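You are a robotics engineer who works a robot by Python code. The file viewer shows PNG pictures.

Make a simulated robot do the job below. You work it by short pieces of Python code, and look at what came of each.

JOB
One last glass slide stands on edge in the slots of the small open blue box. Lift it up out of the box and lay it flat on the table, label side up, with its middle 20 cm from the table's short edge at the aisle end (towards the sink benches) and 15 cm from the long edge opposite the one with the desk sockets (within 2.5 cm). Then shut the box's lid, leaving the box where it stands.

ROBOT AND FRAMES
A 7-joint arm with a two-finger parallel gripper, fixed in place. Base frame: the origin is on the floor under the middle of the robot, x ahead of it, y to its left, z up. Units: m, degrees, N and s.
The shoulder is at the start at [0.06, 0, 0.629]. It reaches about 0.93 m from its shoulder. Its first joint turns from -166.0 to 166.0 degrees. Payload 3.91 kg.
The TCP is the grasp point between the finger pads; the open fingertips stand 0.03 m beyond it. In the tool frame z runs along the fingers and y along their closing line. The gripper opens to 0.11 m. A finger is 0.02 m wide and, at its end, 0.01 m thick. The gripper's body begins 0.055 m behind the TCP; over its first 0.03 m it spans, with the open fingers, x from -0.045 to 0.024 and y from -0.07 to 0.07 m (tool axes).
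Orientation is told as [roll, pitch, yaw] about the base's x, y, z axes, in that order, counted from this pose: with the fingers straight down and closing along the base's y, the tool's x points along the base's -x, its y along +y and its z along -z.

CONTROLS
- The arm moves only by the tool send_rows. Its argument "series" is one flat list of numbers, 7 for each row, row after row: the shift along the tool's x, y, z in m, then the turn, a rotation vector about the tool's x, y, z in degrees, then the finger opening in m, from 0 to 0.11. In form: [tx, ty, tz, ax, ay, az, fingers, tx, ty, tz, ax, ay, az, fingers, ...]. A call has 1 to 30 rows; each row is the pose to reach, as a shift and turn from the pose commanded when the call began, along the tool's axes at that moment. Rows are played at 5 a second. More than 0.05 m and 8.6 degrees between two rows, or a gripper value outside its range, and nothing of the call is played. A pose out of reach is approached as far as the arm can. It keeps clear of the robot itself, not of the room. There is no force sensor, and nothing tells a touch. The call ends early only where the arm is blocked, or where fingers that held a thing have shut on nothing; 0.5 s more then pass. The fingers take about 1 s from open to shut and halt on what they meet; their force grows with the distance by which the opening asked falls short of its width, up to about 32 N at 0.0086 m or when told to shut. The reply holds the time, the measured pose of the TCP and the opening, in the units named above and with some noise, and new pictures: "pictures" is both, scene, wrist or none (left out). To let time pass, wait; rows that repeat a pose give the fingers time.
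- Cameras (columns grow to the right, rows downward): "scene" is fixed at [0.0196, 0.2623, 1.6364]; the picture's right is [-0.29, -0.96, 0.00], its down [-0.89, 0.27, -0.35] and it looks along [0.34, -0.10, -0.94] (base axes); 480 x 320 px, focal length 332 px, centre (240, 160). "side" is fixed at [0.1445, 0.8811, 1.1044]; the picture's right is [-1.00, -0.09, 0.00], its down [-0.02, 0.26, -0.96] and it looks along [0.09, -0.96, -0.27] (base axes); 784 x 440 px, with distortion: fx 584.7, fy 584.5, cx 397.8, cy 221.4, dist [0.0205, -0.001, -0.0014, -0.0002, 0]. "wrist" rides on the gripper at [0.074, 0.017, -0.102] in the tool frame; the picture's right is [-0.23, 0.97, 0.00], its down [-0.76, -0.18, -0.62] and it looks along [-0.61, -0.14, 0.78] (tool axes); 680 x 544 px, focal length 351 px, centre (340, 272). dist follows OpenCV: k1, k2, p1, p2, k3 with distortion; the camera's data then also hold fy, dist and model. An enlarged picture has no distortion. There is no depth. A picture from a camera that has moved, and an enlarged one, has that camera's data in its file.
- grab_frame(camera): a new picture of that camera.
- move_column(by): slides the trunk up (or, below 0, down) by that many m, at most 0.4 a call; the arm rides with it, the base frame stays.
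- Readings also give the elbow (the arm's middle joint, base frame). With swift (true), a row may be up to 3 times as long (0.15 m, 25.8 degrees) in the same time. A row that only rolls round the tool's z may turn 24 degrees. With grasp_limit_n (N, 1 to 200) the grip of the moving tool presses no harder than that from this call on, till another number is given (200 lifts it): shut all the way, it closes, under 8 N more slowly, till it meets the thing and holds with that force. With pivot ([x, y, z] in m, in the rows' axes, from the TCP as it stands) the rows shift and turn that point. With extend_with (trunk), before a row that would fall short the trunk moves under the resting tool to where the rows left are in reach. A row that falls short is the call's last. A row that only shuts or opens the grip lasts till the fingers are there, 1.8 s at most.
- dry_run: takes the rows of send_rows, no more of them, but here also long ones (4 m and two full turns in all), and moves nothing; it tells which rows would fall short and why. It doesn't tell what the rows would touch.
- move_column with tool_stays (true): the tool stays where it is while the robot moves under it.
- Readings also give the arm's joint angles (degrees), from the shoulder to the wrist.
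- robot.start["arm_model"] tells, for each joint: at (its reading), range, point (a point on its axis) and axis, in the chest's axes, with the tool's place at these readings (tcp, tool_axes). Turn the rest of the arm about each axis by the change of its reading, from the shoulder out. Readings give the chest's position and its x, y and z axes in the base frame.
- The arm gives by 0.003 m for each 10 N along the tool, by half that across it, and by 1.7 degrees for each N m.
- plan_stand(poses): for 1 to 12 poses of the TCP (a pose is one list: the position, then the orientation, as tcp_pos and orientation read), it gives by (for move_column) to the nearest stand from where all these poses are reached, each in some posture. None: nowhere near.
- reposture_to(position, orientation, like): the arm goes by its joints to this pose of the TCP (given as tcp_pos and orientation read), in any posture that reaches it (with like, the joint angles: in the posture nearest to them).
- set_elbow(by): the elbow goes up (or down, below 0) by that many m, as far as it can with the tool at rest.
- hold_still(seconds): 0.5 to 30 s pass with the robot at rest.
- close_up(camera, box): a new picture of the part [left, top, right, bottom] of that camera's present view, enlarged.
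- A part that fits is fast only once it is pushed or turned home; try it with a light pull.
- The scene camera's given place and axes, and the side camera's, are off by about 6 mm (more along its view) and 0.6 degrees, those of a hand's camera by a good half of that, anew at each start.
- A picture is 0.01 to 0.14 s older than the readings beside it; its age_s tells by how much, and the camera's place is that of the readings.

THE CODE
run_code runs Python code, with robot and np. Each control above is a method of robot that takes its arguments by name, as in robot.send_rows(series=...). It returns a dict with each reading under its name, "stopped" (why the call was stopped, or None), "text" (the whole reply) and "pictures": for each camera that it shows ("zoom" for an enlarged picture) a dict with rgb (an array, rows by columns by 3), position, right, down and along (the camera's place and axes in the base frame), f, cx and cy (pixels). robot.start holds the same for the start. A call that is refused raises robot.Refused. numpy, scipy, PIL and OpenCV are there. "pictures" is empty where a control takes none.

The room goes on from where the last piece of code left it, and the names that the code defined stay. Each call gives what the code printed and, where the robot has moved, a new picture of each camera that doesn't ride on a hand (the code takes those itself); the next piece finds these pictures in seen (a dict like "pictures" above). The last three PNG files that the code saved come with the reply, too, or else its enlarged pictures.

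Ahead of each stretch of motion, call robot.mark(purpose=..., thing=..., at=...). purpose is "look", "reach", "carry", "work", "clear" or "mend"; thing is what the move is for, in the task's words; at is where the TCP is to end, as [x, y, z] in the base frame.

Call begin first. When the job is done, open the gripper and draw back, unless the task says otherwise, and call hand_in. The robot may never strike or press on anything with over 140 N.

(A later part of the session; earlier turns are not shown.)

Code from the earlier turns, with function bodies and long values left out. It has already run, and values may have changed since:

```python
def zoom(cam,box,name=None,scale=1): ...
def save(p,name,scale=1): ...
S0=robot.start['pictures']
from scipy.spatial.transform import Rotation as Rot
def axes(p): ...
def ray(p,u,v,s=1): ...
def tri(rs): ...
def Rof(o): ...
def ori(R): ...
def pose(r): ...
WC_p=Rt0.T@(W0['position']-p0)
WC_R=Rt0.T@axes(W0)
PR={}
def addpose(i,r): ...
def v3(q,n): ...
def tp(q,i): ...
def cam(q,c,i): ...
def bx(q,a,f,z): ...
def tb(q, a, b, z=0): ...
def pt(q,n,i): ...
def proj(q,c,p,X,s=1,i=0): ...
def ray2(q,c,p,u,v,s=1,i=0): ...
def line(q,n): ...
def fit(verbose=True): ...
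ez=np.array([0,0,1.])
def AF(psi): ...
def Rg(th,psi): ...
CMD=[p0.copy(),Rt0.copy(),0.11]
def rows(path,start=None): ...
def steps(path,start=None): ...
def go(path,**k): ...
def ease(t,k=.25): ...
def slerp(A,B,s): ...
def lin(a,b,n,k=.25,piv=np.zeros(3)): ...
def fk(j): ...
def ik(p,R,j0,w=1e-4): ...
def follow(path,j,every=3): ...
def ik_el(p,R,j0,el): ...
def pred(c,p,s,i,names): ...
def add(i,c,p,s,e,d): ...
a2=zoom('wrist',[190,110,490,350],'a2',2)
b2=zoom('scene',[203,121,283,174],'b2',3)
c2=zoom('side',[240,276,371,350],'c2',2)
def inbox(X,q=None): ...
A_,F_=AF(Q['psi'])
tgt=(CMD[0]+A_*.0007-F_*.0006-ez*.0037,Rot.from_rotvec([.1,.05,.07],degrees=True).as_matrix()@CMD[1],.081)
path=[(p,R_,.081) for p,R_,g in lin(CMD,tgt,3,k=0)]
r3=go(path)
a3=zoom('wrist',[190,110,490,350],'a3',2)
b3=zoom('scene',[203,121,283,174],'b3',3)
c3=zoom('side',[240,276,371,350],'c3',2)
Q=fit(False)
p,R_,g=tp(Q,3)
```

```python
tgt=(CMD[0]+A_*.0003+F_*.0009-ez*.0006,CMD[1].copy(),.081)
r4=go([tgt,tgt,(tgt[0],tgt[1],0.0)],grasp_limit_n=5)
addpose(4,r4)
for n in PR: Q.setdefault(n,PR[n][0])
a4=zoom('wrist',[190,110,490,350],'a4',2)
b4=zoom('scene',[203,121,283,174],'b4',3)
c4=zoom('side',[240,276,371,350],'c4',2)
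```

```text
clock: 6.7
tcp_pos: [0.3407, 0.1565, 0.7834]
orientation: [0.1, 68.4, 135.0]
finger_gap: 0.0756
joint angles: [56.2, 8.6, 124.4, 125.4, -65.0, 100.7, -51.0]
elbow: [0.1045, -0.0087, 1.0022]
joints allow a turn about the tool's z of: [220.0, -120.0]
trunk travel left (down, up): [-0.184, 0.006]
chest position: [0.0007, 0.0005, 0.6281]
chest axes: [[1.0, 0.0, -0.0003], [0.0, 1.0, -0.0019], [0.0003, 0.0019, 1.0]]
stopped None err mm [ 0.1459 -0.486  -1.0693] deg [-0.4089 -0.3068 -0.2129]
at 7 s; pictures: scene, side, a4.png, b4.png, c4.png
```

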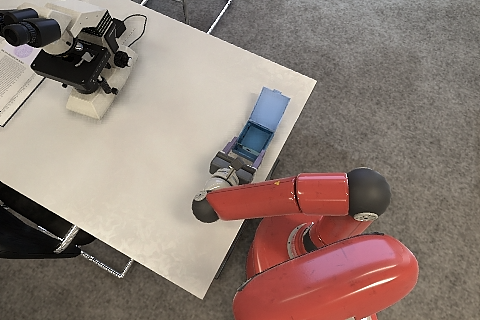

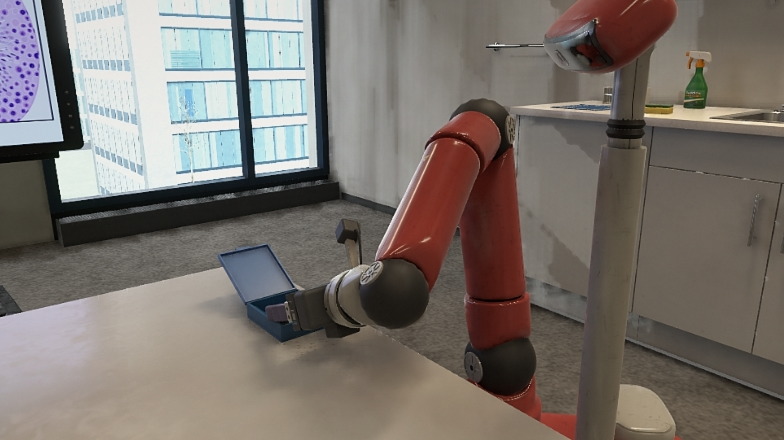

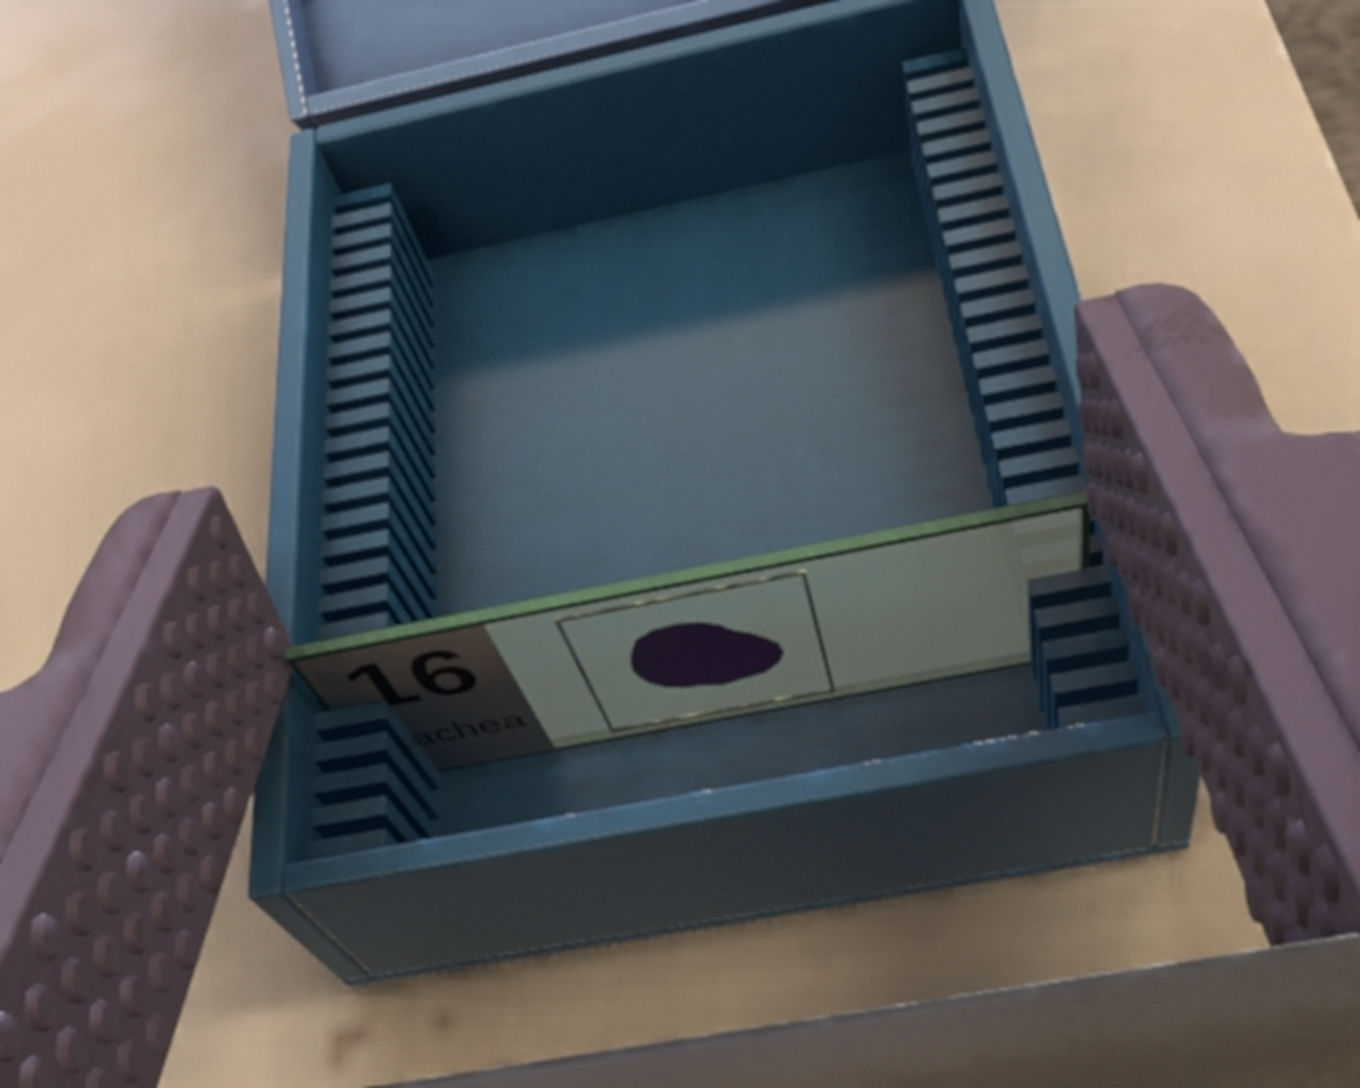

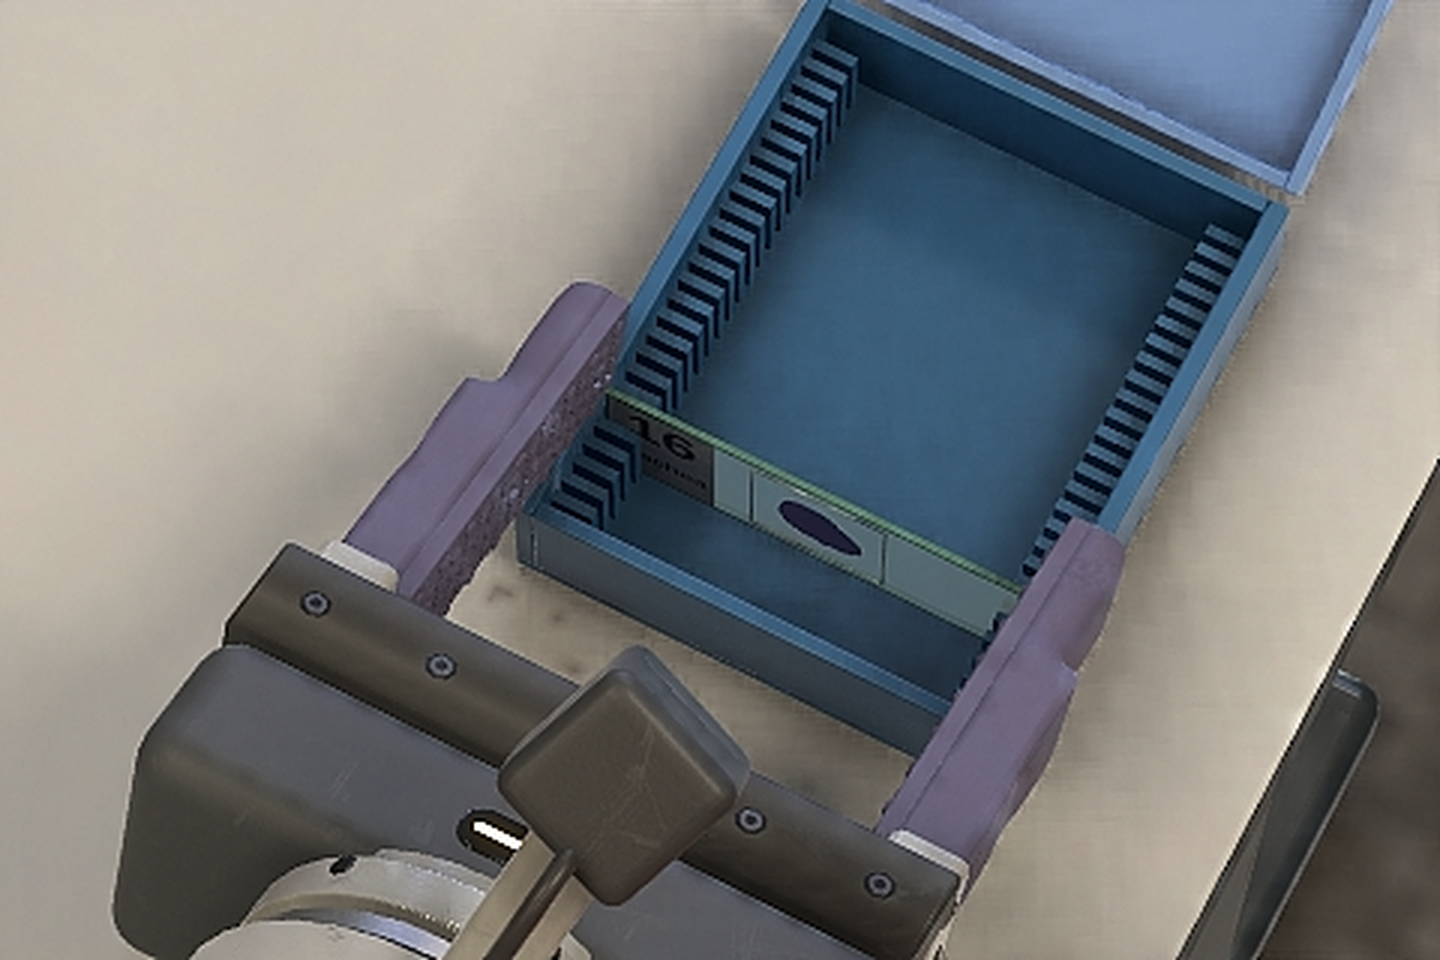

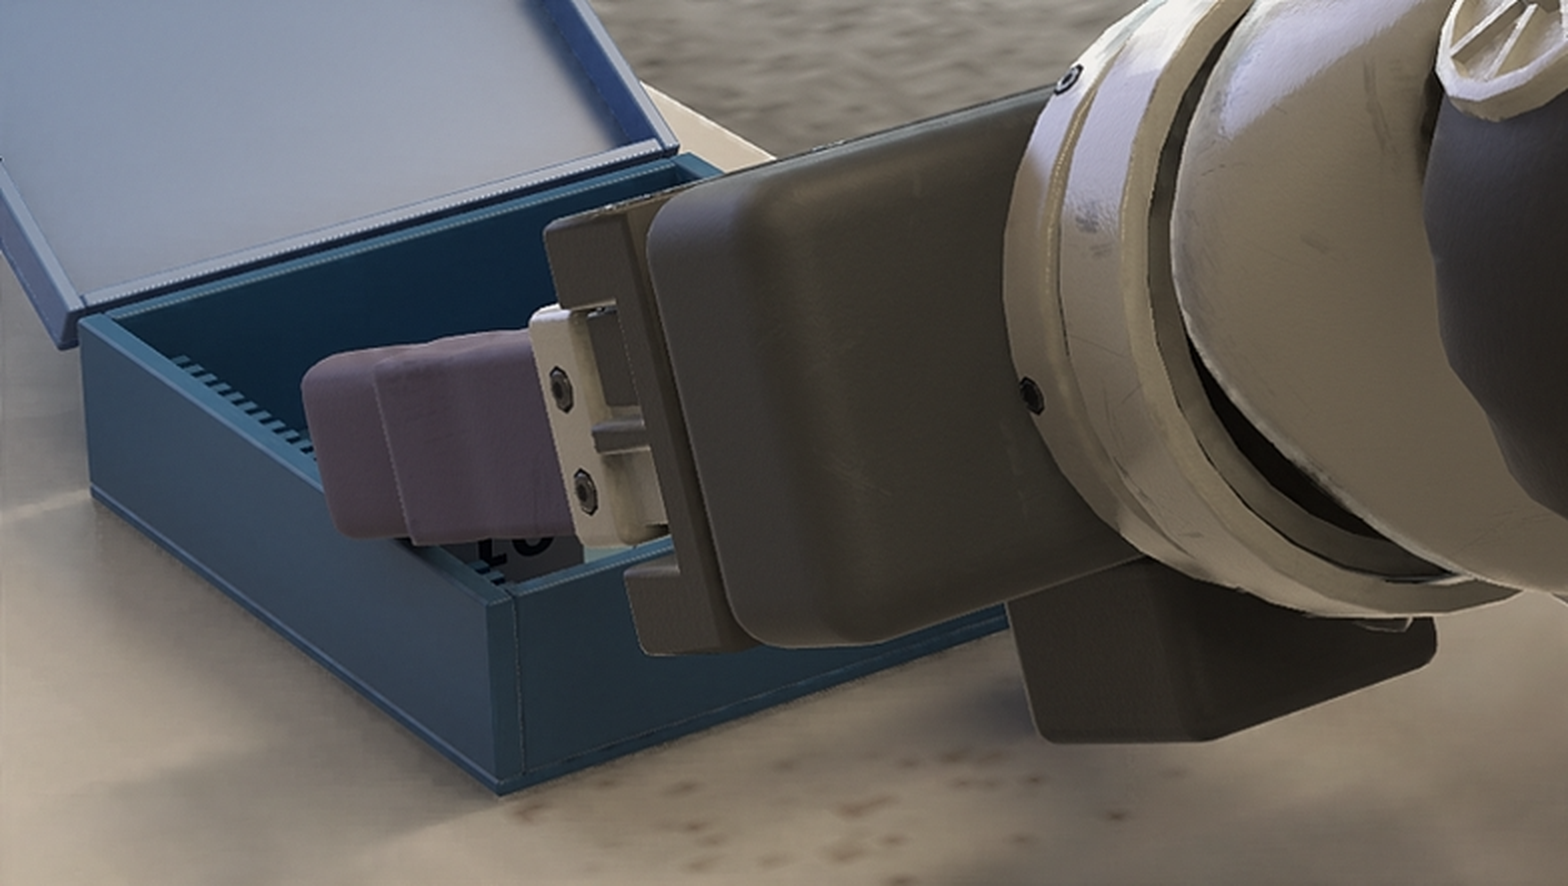

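```python
Rp=Rg(0,Q['tpsi'])
robot.mark(purpose='carry',thing='glass slide',at=[float(v) for v in tb(Q,.2,.169,.031)])
tgt=(CMD[0]+ez*.010,CMD[1].copy(),0.)
r5=go(lin(CMD,tgt,4))
addpose(5,r5)
for n in PR: Q.setdefault(n,PR[n][0])
a5=zoom('wrist',[190,110,490,350],'a5',2)
c5=zoom('side',[240,276,371,350],'c5',2)
```

```text
clock: 8.1
tcp_pos: [0.3403, 0.1557, 0.7948]
orientation: [0.2, 68.2, 135.2]
finger_gap: 0.0756
joint angles: [56.0, 9.8, 124.9, 124.2, -65.6, 102.5, -52.3]
elbow: [0.1108, -0.0188, 1.0018]
joints allow a turn about the tool's z of: [220.0, -120.0]
trunk travel left (down, up): [-0.184, 0.006]
chest position: [0.0008, 0.0005, 0.6281]
chest axes: [[1.0, 0.0, -0.0005], [0.0, 1.0, -0.002], [0.0005, 0.002, 1.0]]
stopped None err mm [-0.2541 -1.286   0.3307] deg [-0.2939 -0.1392 -0.1055]
at 8 s; pictures: scene, side, a5.png, c5.png
```

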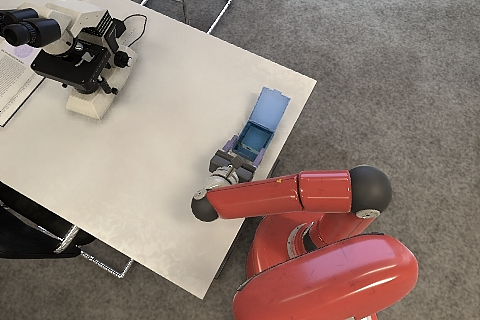

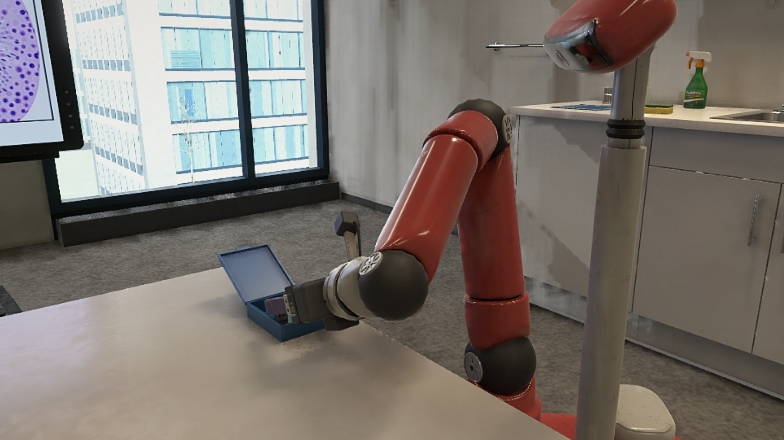

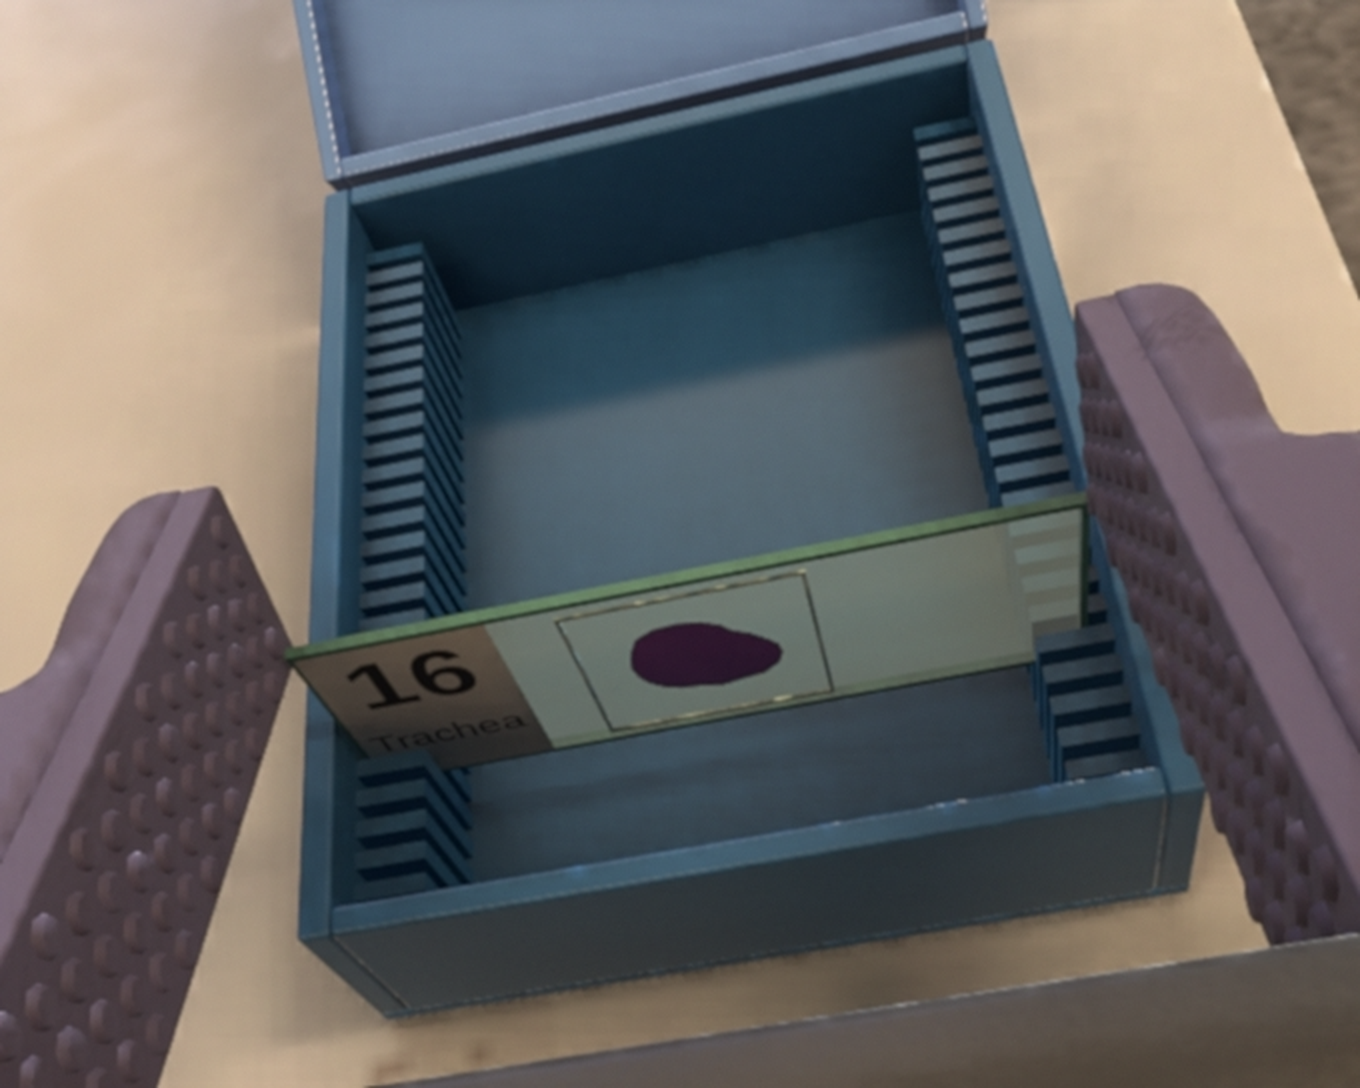

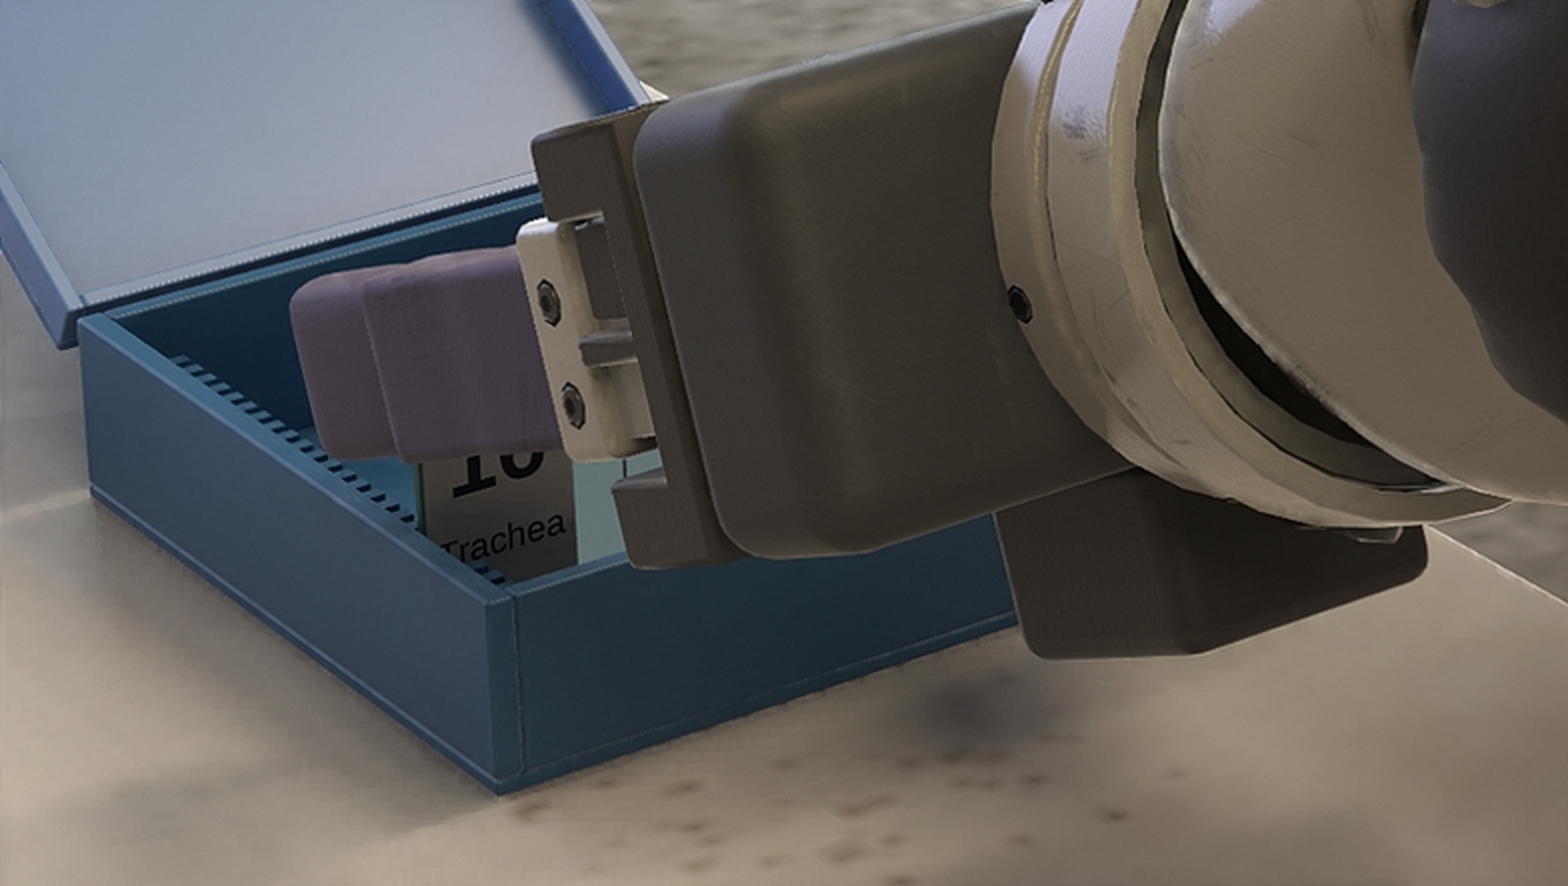

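```python
def wray(p,u,v,s):
    M=WC_R@Rot.from_rotvec(v3(Q,'wristr')).as_matrix(); o=WC_p+WC_R@v3(Q,'wristp')
    return o,M@np.array([(u/s-p['cx'])/p['f'],(v/s-p['cy'])/p['f'],1.])
for (u,v),y in (((287,655),-.0378),((1088,498),.0378)):
    o,d=wray(a5,u,v,2); print((o+d*(.0253-o[2])/d[2])*1000)
SC=np.array([-.0188,0,.030]); SE=np.array([-.0307,0,.0352])
Rp=Rg(-6,Q['tpsi'])
c0=CMD[0]+CMD[1]@SC; c1_=c0+ez*.024; c3_=tb(Q,.2,.15,.018)
path=[(CMD[0]+ez*h,CMD[1],0.) for h in (.003,.008,.015,.024)]
B=[c1_,c1_+ez*.075,c3_+ez*.075,c3_]
N=18
for i in range(1,N+1):
    t=i/N; s=t+(-.05*np.sin(2*np.pi*t))
    s=np.interp(t,np.linspace(0,1,101),np.r_[0,np.cumsum(w_:=np.interp(np.linspace(0,1,100),[0,.2,.7,1],[.75,1,1,.15]))/w_.sum()])
    c=(1-s)**3*B[0]+3*s*(1-s)**2*B[1]+3*s*s*(1-s)*B[2]+s**3*B[3]
    R_=slerp(CMD[1],Rp,3*s*s-2*s**3); path.append((c-R_@SC,R_,0.))
print(steps(path)); 
for p,R_,g in path[3:11]: print(inbox(p+R_@SE))
print(robot.dry_run(series=rows(path+[(path[-1][0]-ez*.014,Rp,0.)]))['text'])
follow(path,np.array(r5['joint angles']))
```

```text
[ -7.1326 -37.6215  25.3   ]
[-6.966  37.7272 25.3   ]
(np.float64(0.02393614170678746), np.float64(7.26533366967875))
[ 1.0278 28.7285 36.1293]
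[ 1.9342 30.7899 46.8418]
[ 4.8324 37.3812 56.6667]
[ 9.9377 48.991  65.2372]
[17.3261 65.7876 72.1692]
[26.4677 86.5513 76.9809]
[ 36.8559 110.1073  79.699 ]
[ 48.0834 135.4998  80.454 ]
every row is in reach
1 [ 56.  10. 125. 124. -65. 103. -53.] 0.0 elbow [ 0.11  -0.018  1.003] wrist [0.206 0.291 0.875]
4 [ 56.  12. 127. 121. -67. 106. -55.] 0.0 elbow [ 0.116 -0.028  1.001] wrist [0.206 0.291 0.896]
7 [ 55.  12. 128. 113. -63. 108. -61.] 0.0 elbow [ 0.117 -0.028  1.001] wrist [0.207 0.303 0.944]
10 [ 53.   6. 123.  99. -47. 104. -68.] 0.0001 elbow [0.097 0.004 1.004] wrist [0.217 0.331 1.01 ]
13 [ 60.  -5. 118.  86. -19.  97. -78.] 0.0001 elbow [0.065 0.059 1.002] wrist [0.243 0.354 1.049]
16 [ 70. -11. 120.  83.   5.  92. -84.] 0.0 elbow [0.06  0.097 0.993] wrist [0.273 0.368 1.04 ]
19 [ 74. -13. 122.  86.  16.  87. -87.] 0.0 elbow [0.062 0.111 0.989] wrist [0.289 0.374 1.007]
22 [ 74. -14. 122.  89.  18.  84. -88.] 0.0 elbow [0.062 0.113 0.989] wrist [0.29  0.375 0.99 ]
at 8 s; pictures: scene, side
```

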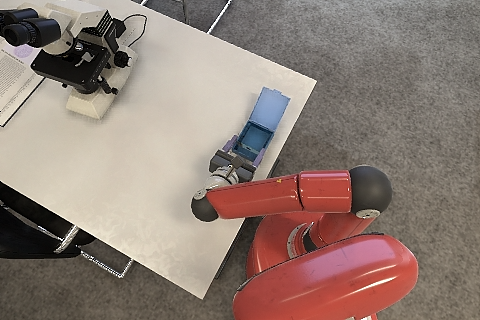

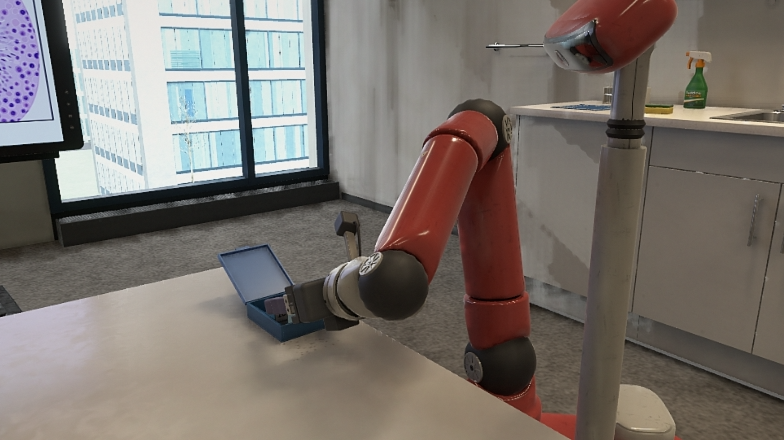

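```python
def prof(t,v0=.15,v1=.15):
    w_=np.interp(np.linspace(0,1,100),[0,.25,.7,1],[v0,1,1,v1]); return np.interp(t,np.linspace(0,1,101),np.r_[0,np.cumsum(w_)/w_.sum()])
def bez(B,s): return (1-s)**3*B[0]+3*s*(1-s)**2*B[1]+3*s*s*(1-s)*B[2]+s**3*B[3]
path=[(CMD[0]+ez*h,CMD[1],0.) for h in (.003,.008,.015,.024)]
B=[c1_,c1_+ez*.055,c3_+ez*.05,c3_]
for i in range(1,N+1):
    s=prof(i/N,.75); R_=slerp(CMD[1],Rp,3*s*s-2*s**3); path.append((bez(B,s)-R_@SC,R_,0.))
d=robot.dry_run(series=rows(path))['text']; print(d,steps(path))
if d.startswith('every'):
    r6=go(path); addpose(6,r6)
    for n in PR: Q.setdefault(n,PR[n][0])
    a6=zoom('wrist',[190,130,490,370],'a6',2)
    u,v=proj(Q,'scene',S0['scene'],c3_); print(u,v); bs=[int(u)-40,int(v)-30,int(u)+40,int(v)+23]
    b6=zoom('scene',bs,'b6',3)
    print(proj(Q,'side',S0['side'],c3_))
```

```text
every row is in reach (np.float64(0.024108426415059333), np.float64(7.324443890225191))
clock: 13.0
tcp_pos: [0.2755, 0.3902, 0.7854]
orientation: [-0.1, -5.8, 135.2]
finger_gap: 0.0756
joint angles: [71.4, -14.1, 118.6, 89.0, 18.3, 83.9, -89.1]
elbow: [0.0555, 0.112, 0.989]
joints allow a turn about the tool's z of: [60.0, -90.0]
trunk travel left (down, up): [-0.184, 0.006]
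chest position: [0.0, 0.0029, 0.6308]
chest axes: [[1.0, 0.0, -0.0004], [0.0, 1.0, -0.003], [0.0004, 0.003, 1.0]]
stopped None err mm [ 0.3008  0.0712 -1.1208] deg [-0.0706 -0.2119  0.1261]
164.88634964868535 208.12366423804372
[325.9815 436.0434]
at 13 s; pictures: scene, side, a6.png, b6.png
```

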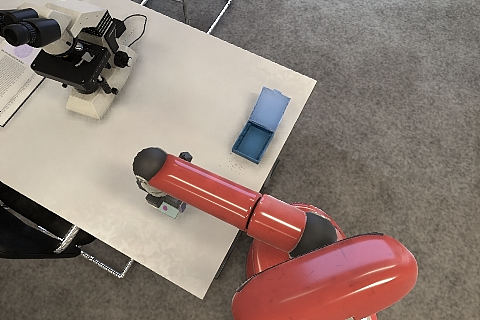

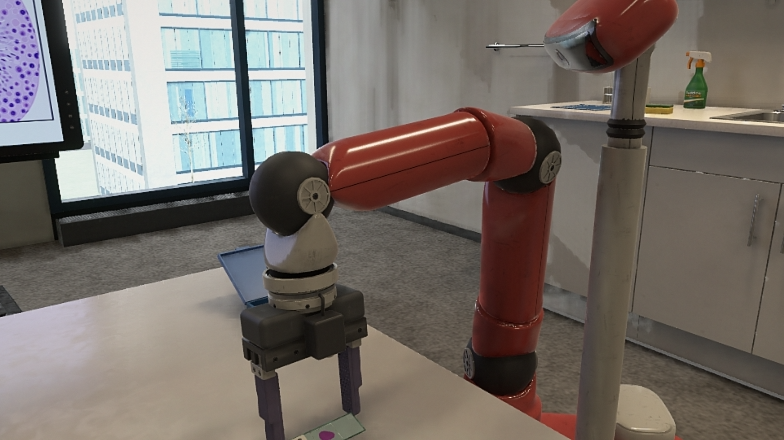

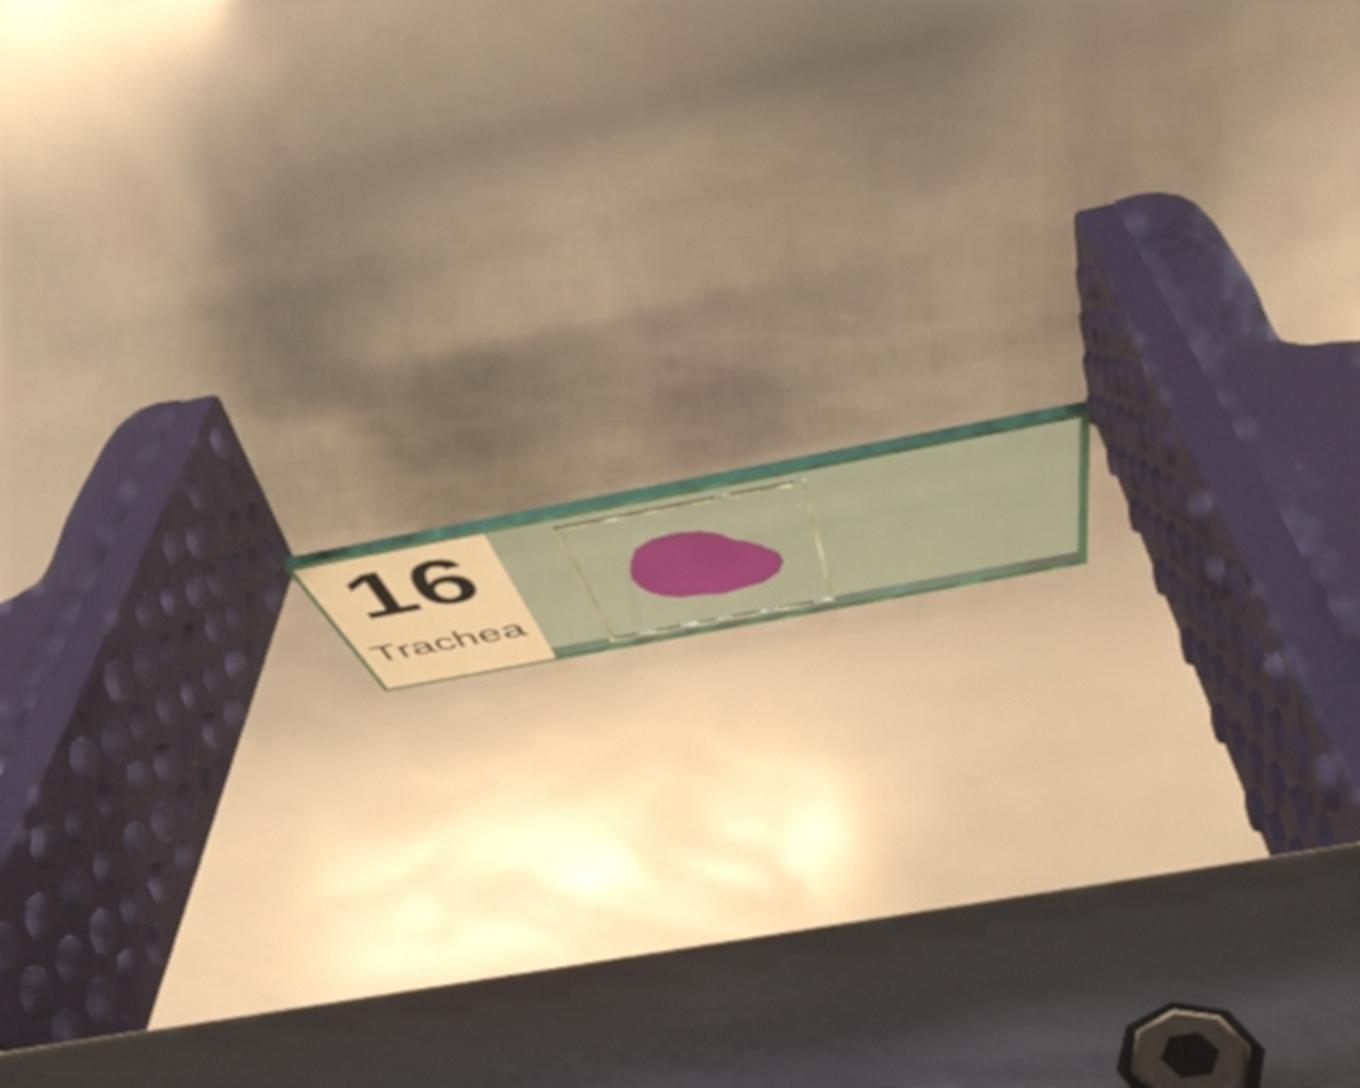

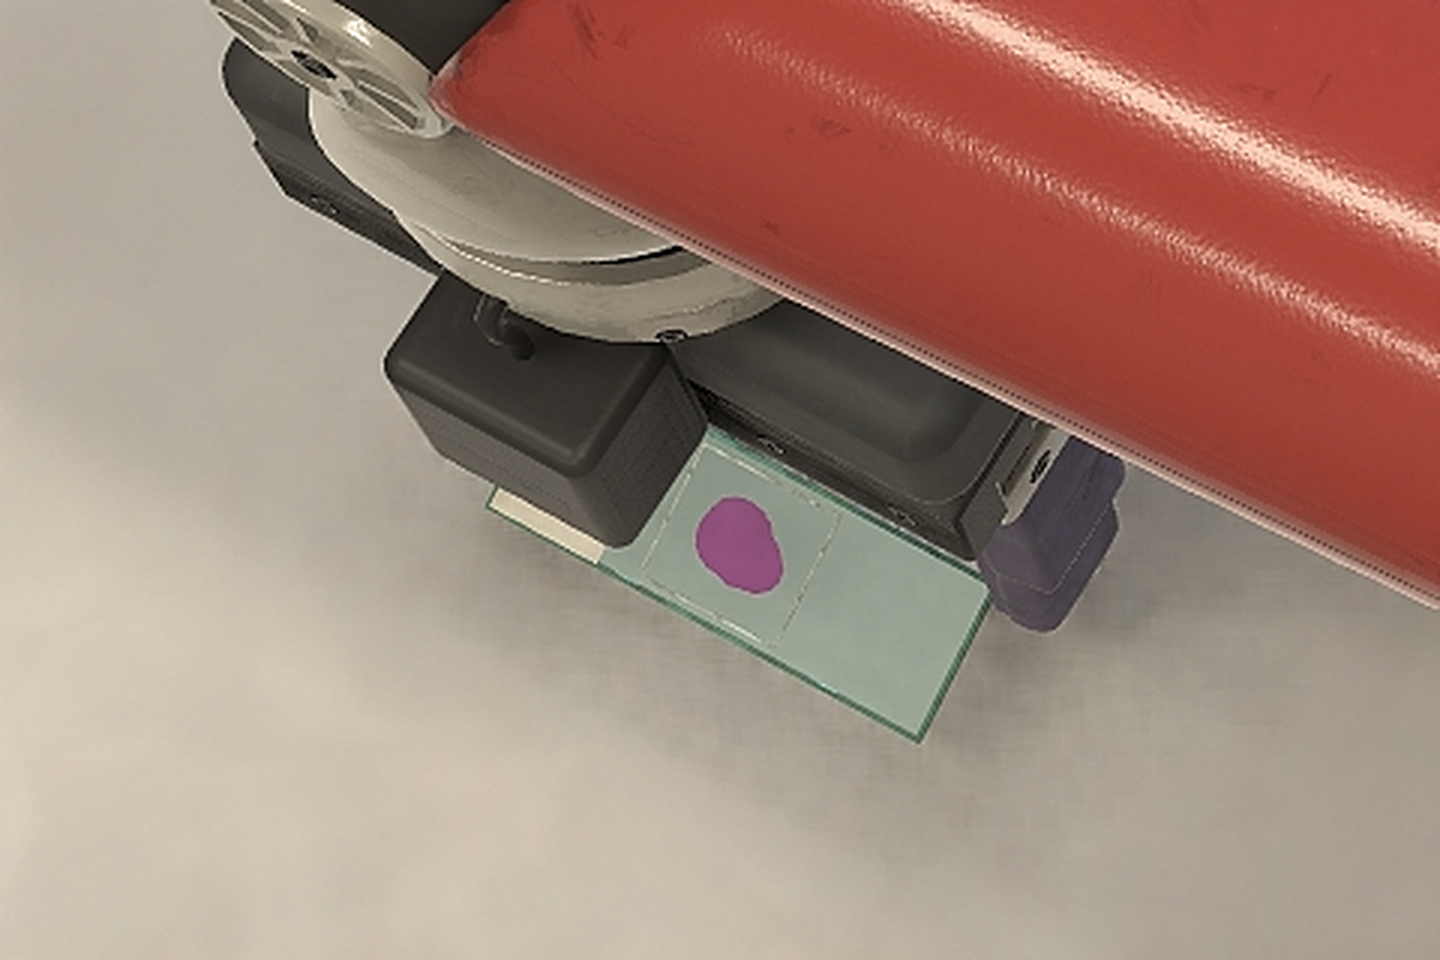

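```python
c6=zoom('side',[255,364,386,440],'c6',2)
p,R_,g=tp(Q,6)
def intab(X):
    a,f=AF(Q['tpsi']); d=X-tb(Q,0,0); return np.array([d@a,-d@f,d[2]])*1000
for (u,v),y in (((386,691),-.0378),((1086,562),.0378)):
    o,d=wray(a6,u,v,2); print('tool',(o+d*(.0343-o[2])/d[2])*1000)
for v in ([-.0309,.0378,.0343],[-.0309,-.0378,.0343],[.0098,.04,.0291],[-.0098,.038,.0291]):
    X=p+R_@v; print(intab(X),proj(Q,'scene',b6,X,3),proj(Q,'side',c6,X,2))
```

```text
tool [-31.0635 -37.5062  34.3   ]
tool [-30.752   37.7542  34.3   ]
[162.4415 137.8707  13.6824] [913.7031 741.4533] [1302.6223  780.4025]
[238.0412 137.7041  13.8137] [482.0406 505.4401] [ 518.9312 1157.9435]
[160.3301 178.8926  14.7389] [1069.9343  503.6326] [1048.676   543.4912]
[162.2837 159.3886  16.7231] [987.7005 609.5902] [1156.4854  632.0934]
at 13 s; pictures: c6.png
```

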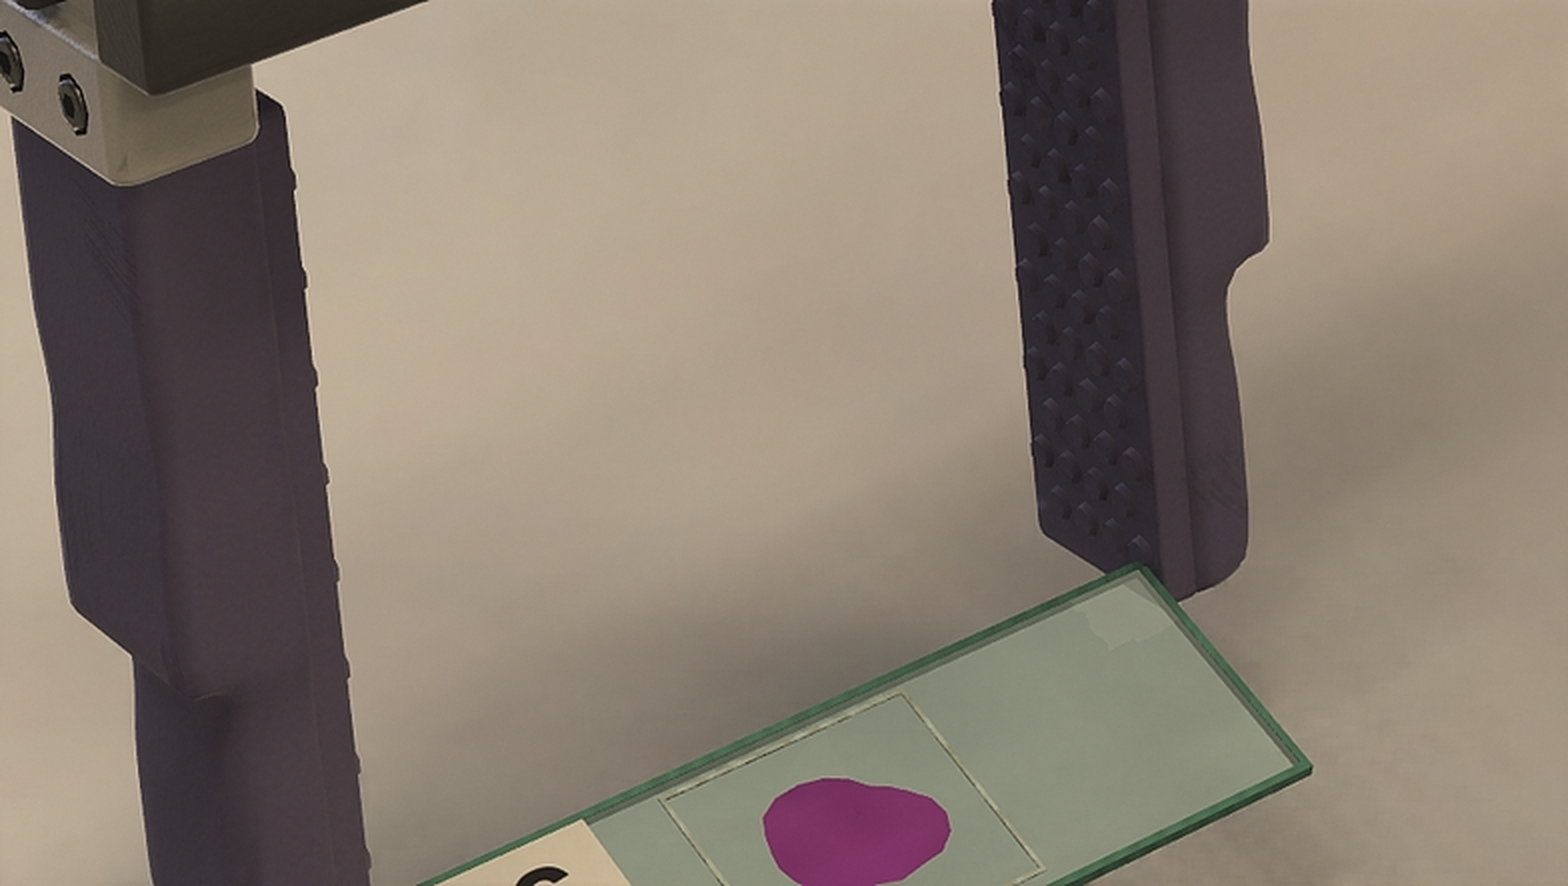

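```python
X,e=tri([ray2(Q,'scene',b6,920,741,3),ray2(Q,'side',c6,1311,763,2)]); print(intab(X),e)
tgt=(CMD[0]-ez*.0145,CMD[1].copy(),0.)
robot.mark(purpose='carry',thing='glass slide',at=[float(v) for v in tgt[0]])
r7=go(lin(CMD,tgt,5,k=.4)); addpose(7,r7)
for n in PR: Q.setdefault(n,PR[n][0])
a7=zoom('wrist',[190,130,490,370],'a7',2)
b7=zoom('scene',bs,'b7',3)
c7=zoom('side',[255,364,386,440],'c7',2)
```

```text
[161.3425 138.2487  14.6996] [np.float64(0.06391997831207187), np.float64(0.06391997831212698)]
clock: 14.3
tcp_pos: [0.2743, 0.3902, 0.7724]
orientation: [-0.1, -5.8, 135.2]
finger_gap: 0.0755
joint angles: [71.0, -14.3, 118.4, 91.2, 18.6, 81.8, -89.6]
elbow: [0.0593, 0.1155, 0.9873]
joints allow a turn about the tool's z of: [60.0, -80.0]
trunk travel left (down, up): [-0.184, 0.006]
chest position: [-0.0001, 0.0029, 0.6309]
chest axes: [[1.0, 0.0, -0.0004], [0.0, 1.0, -0.003], [0.0004, 0.003, 1.0]]
stopped None err mm [-0.8992  0.0712  0.3792] deg [-0.0706 -0.2119  0.1261]
at 14 s; pictures: scene, side, a7.png, b7.png, c7.png
```

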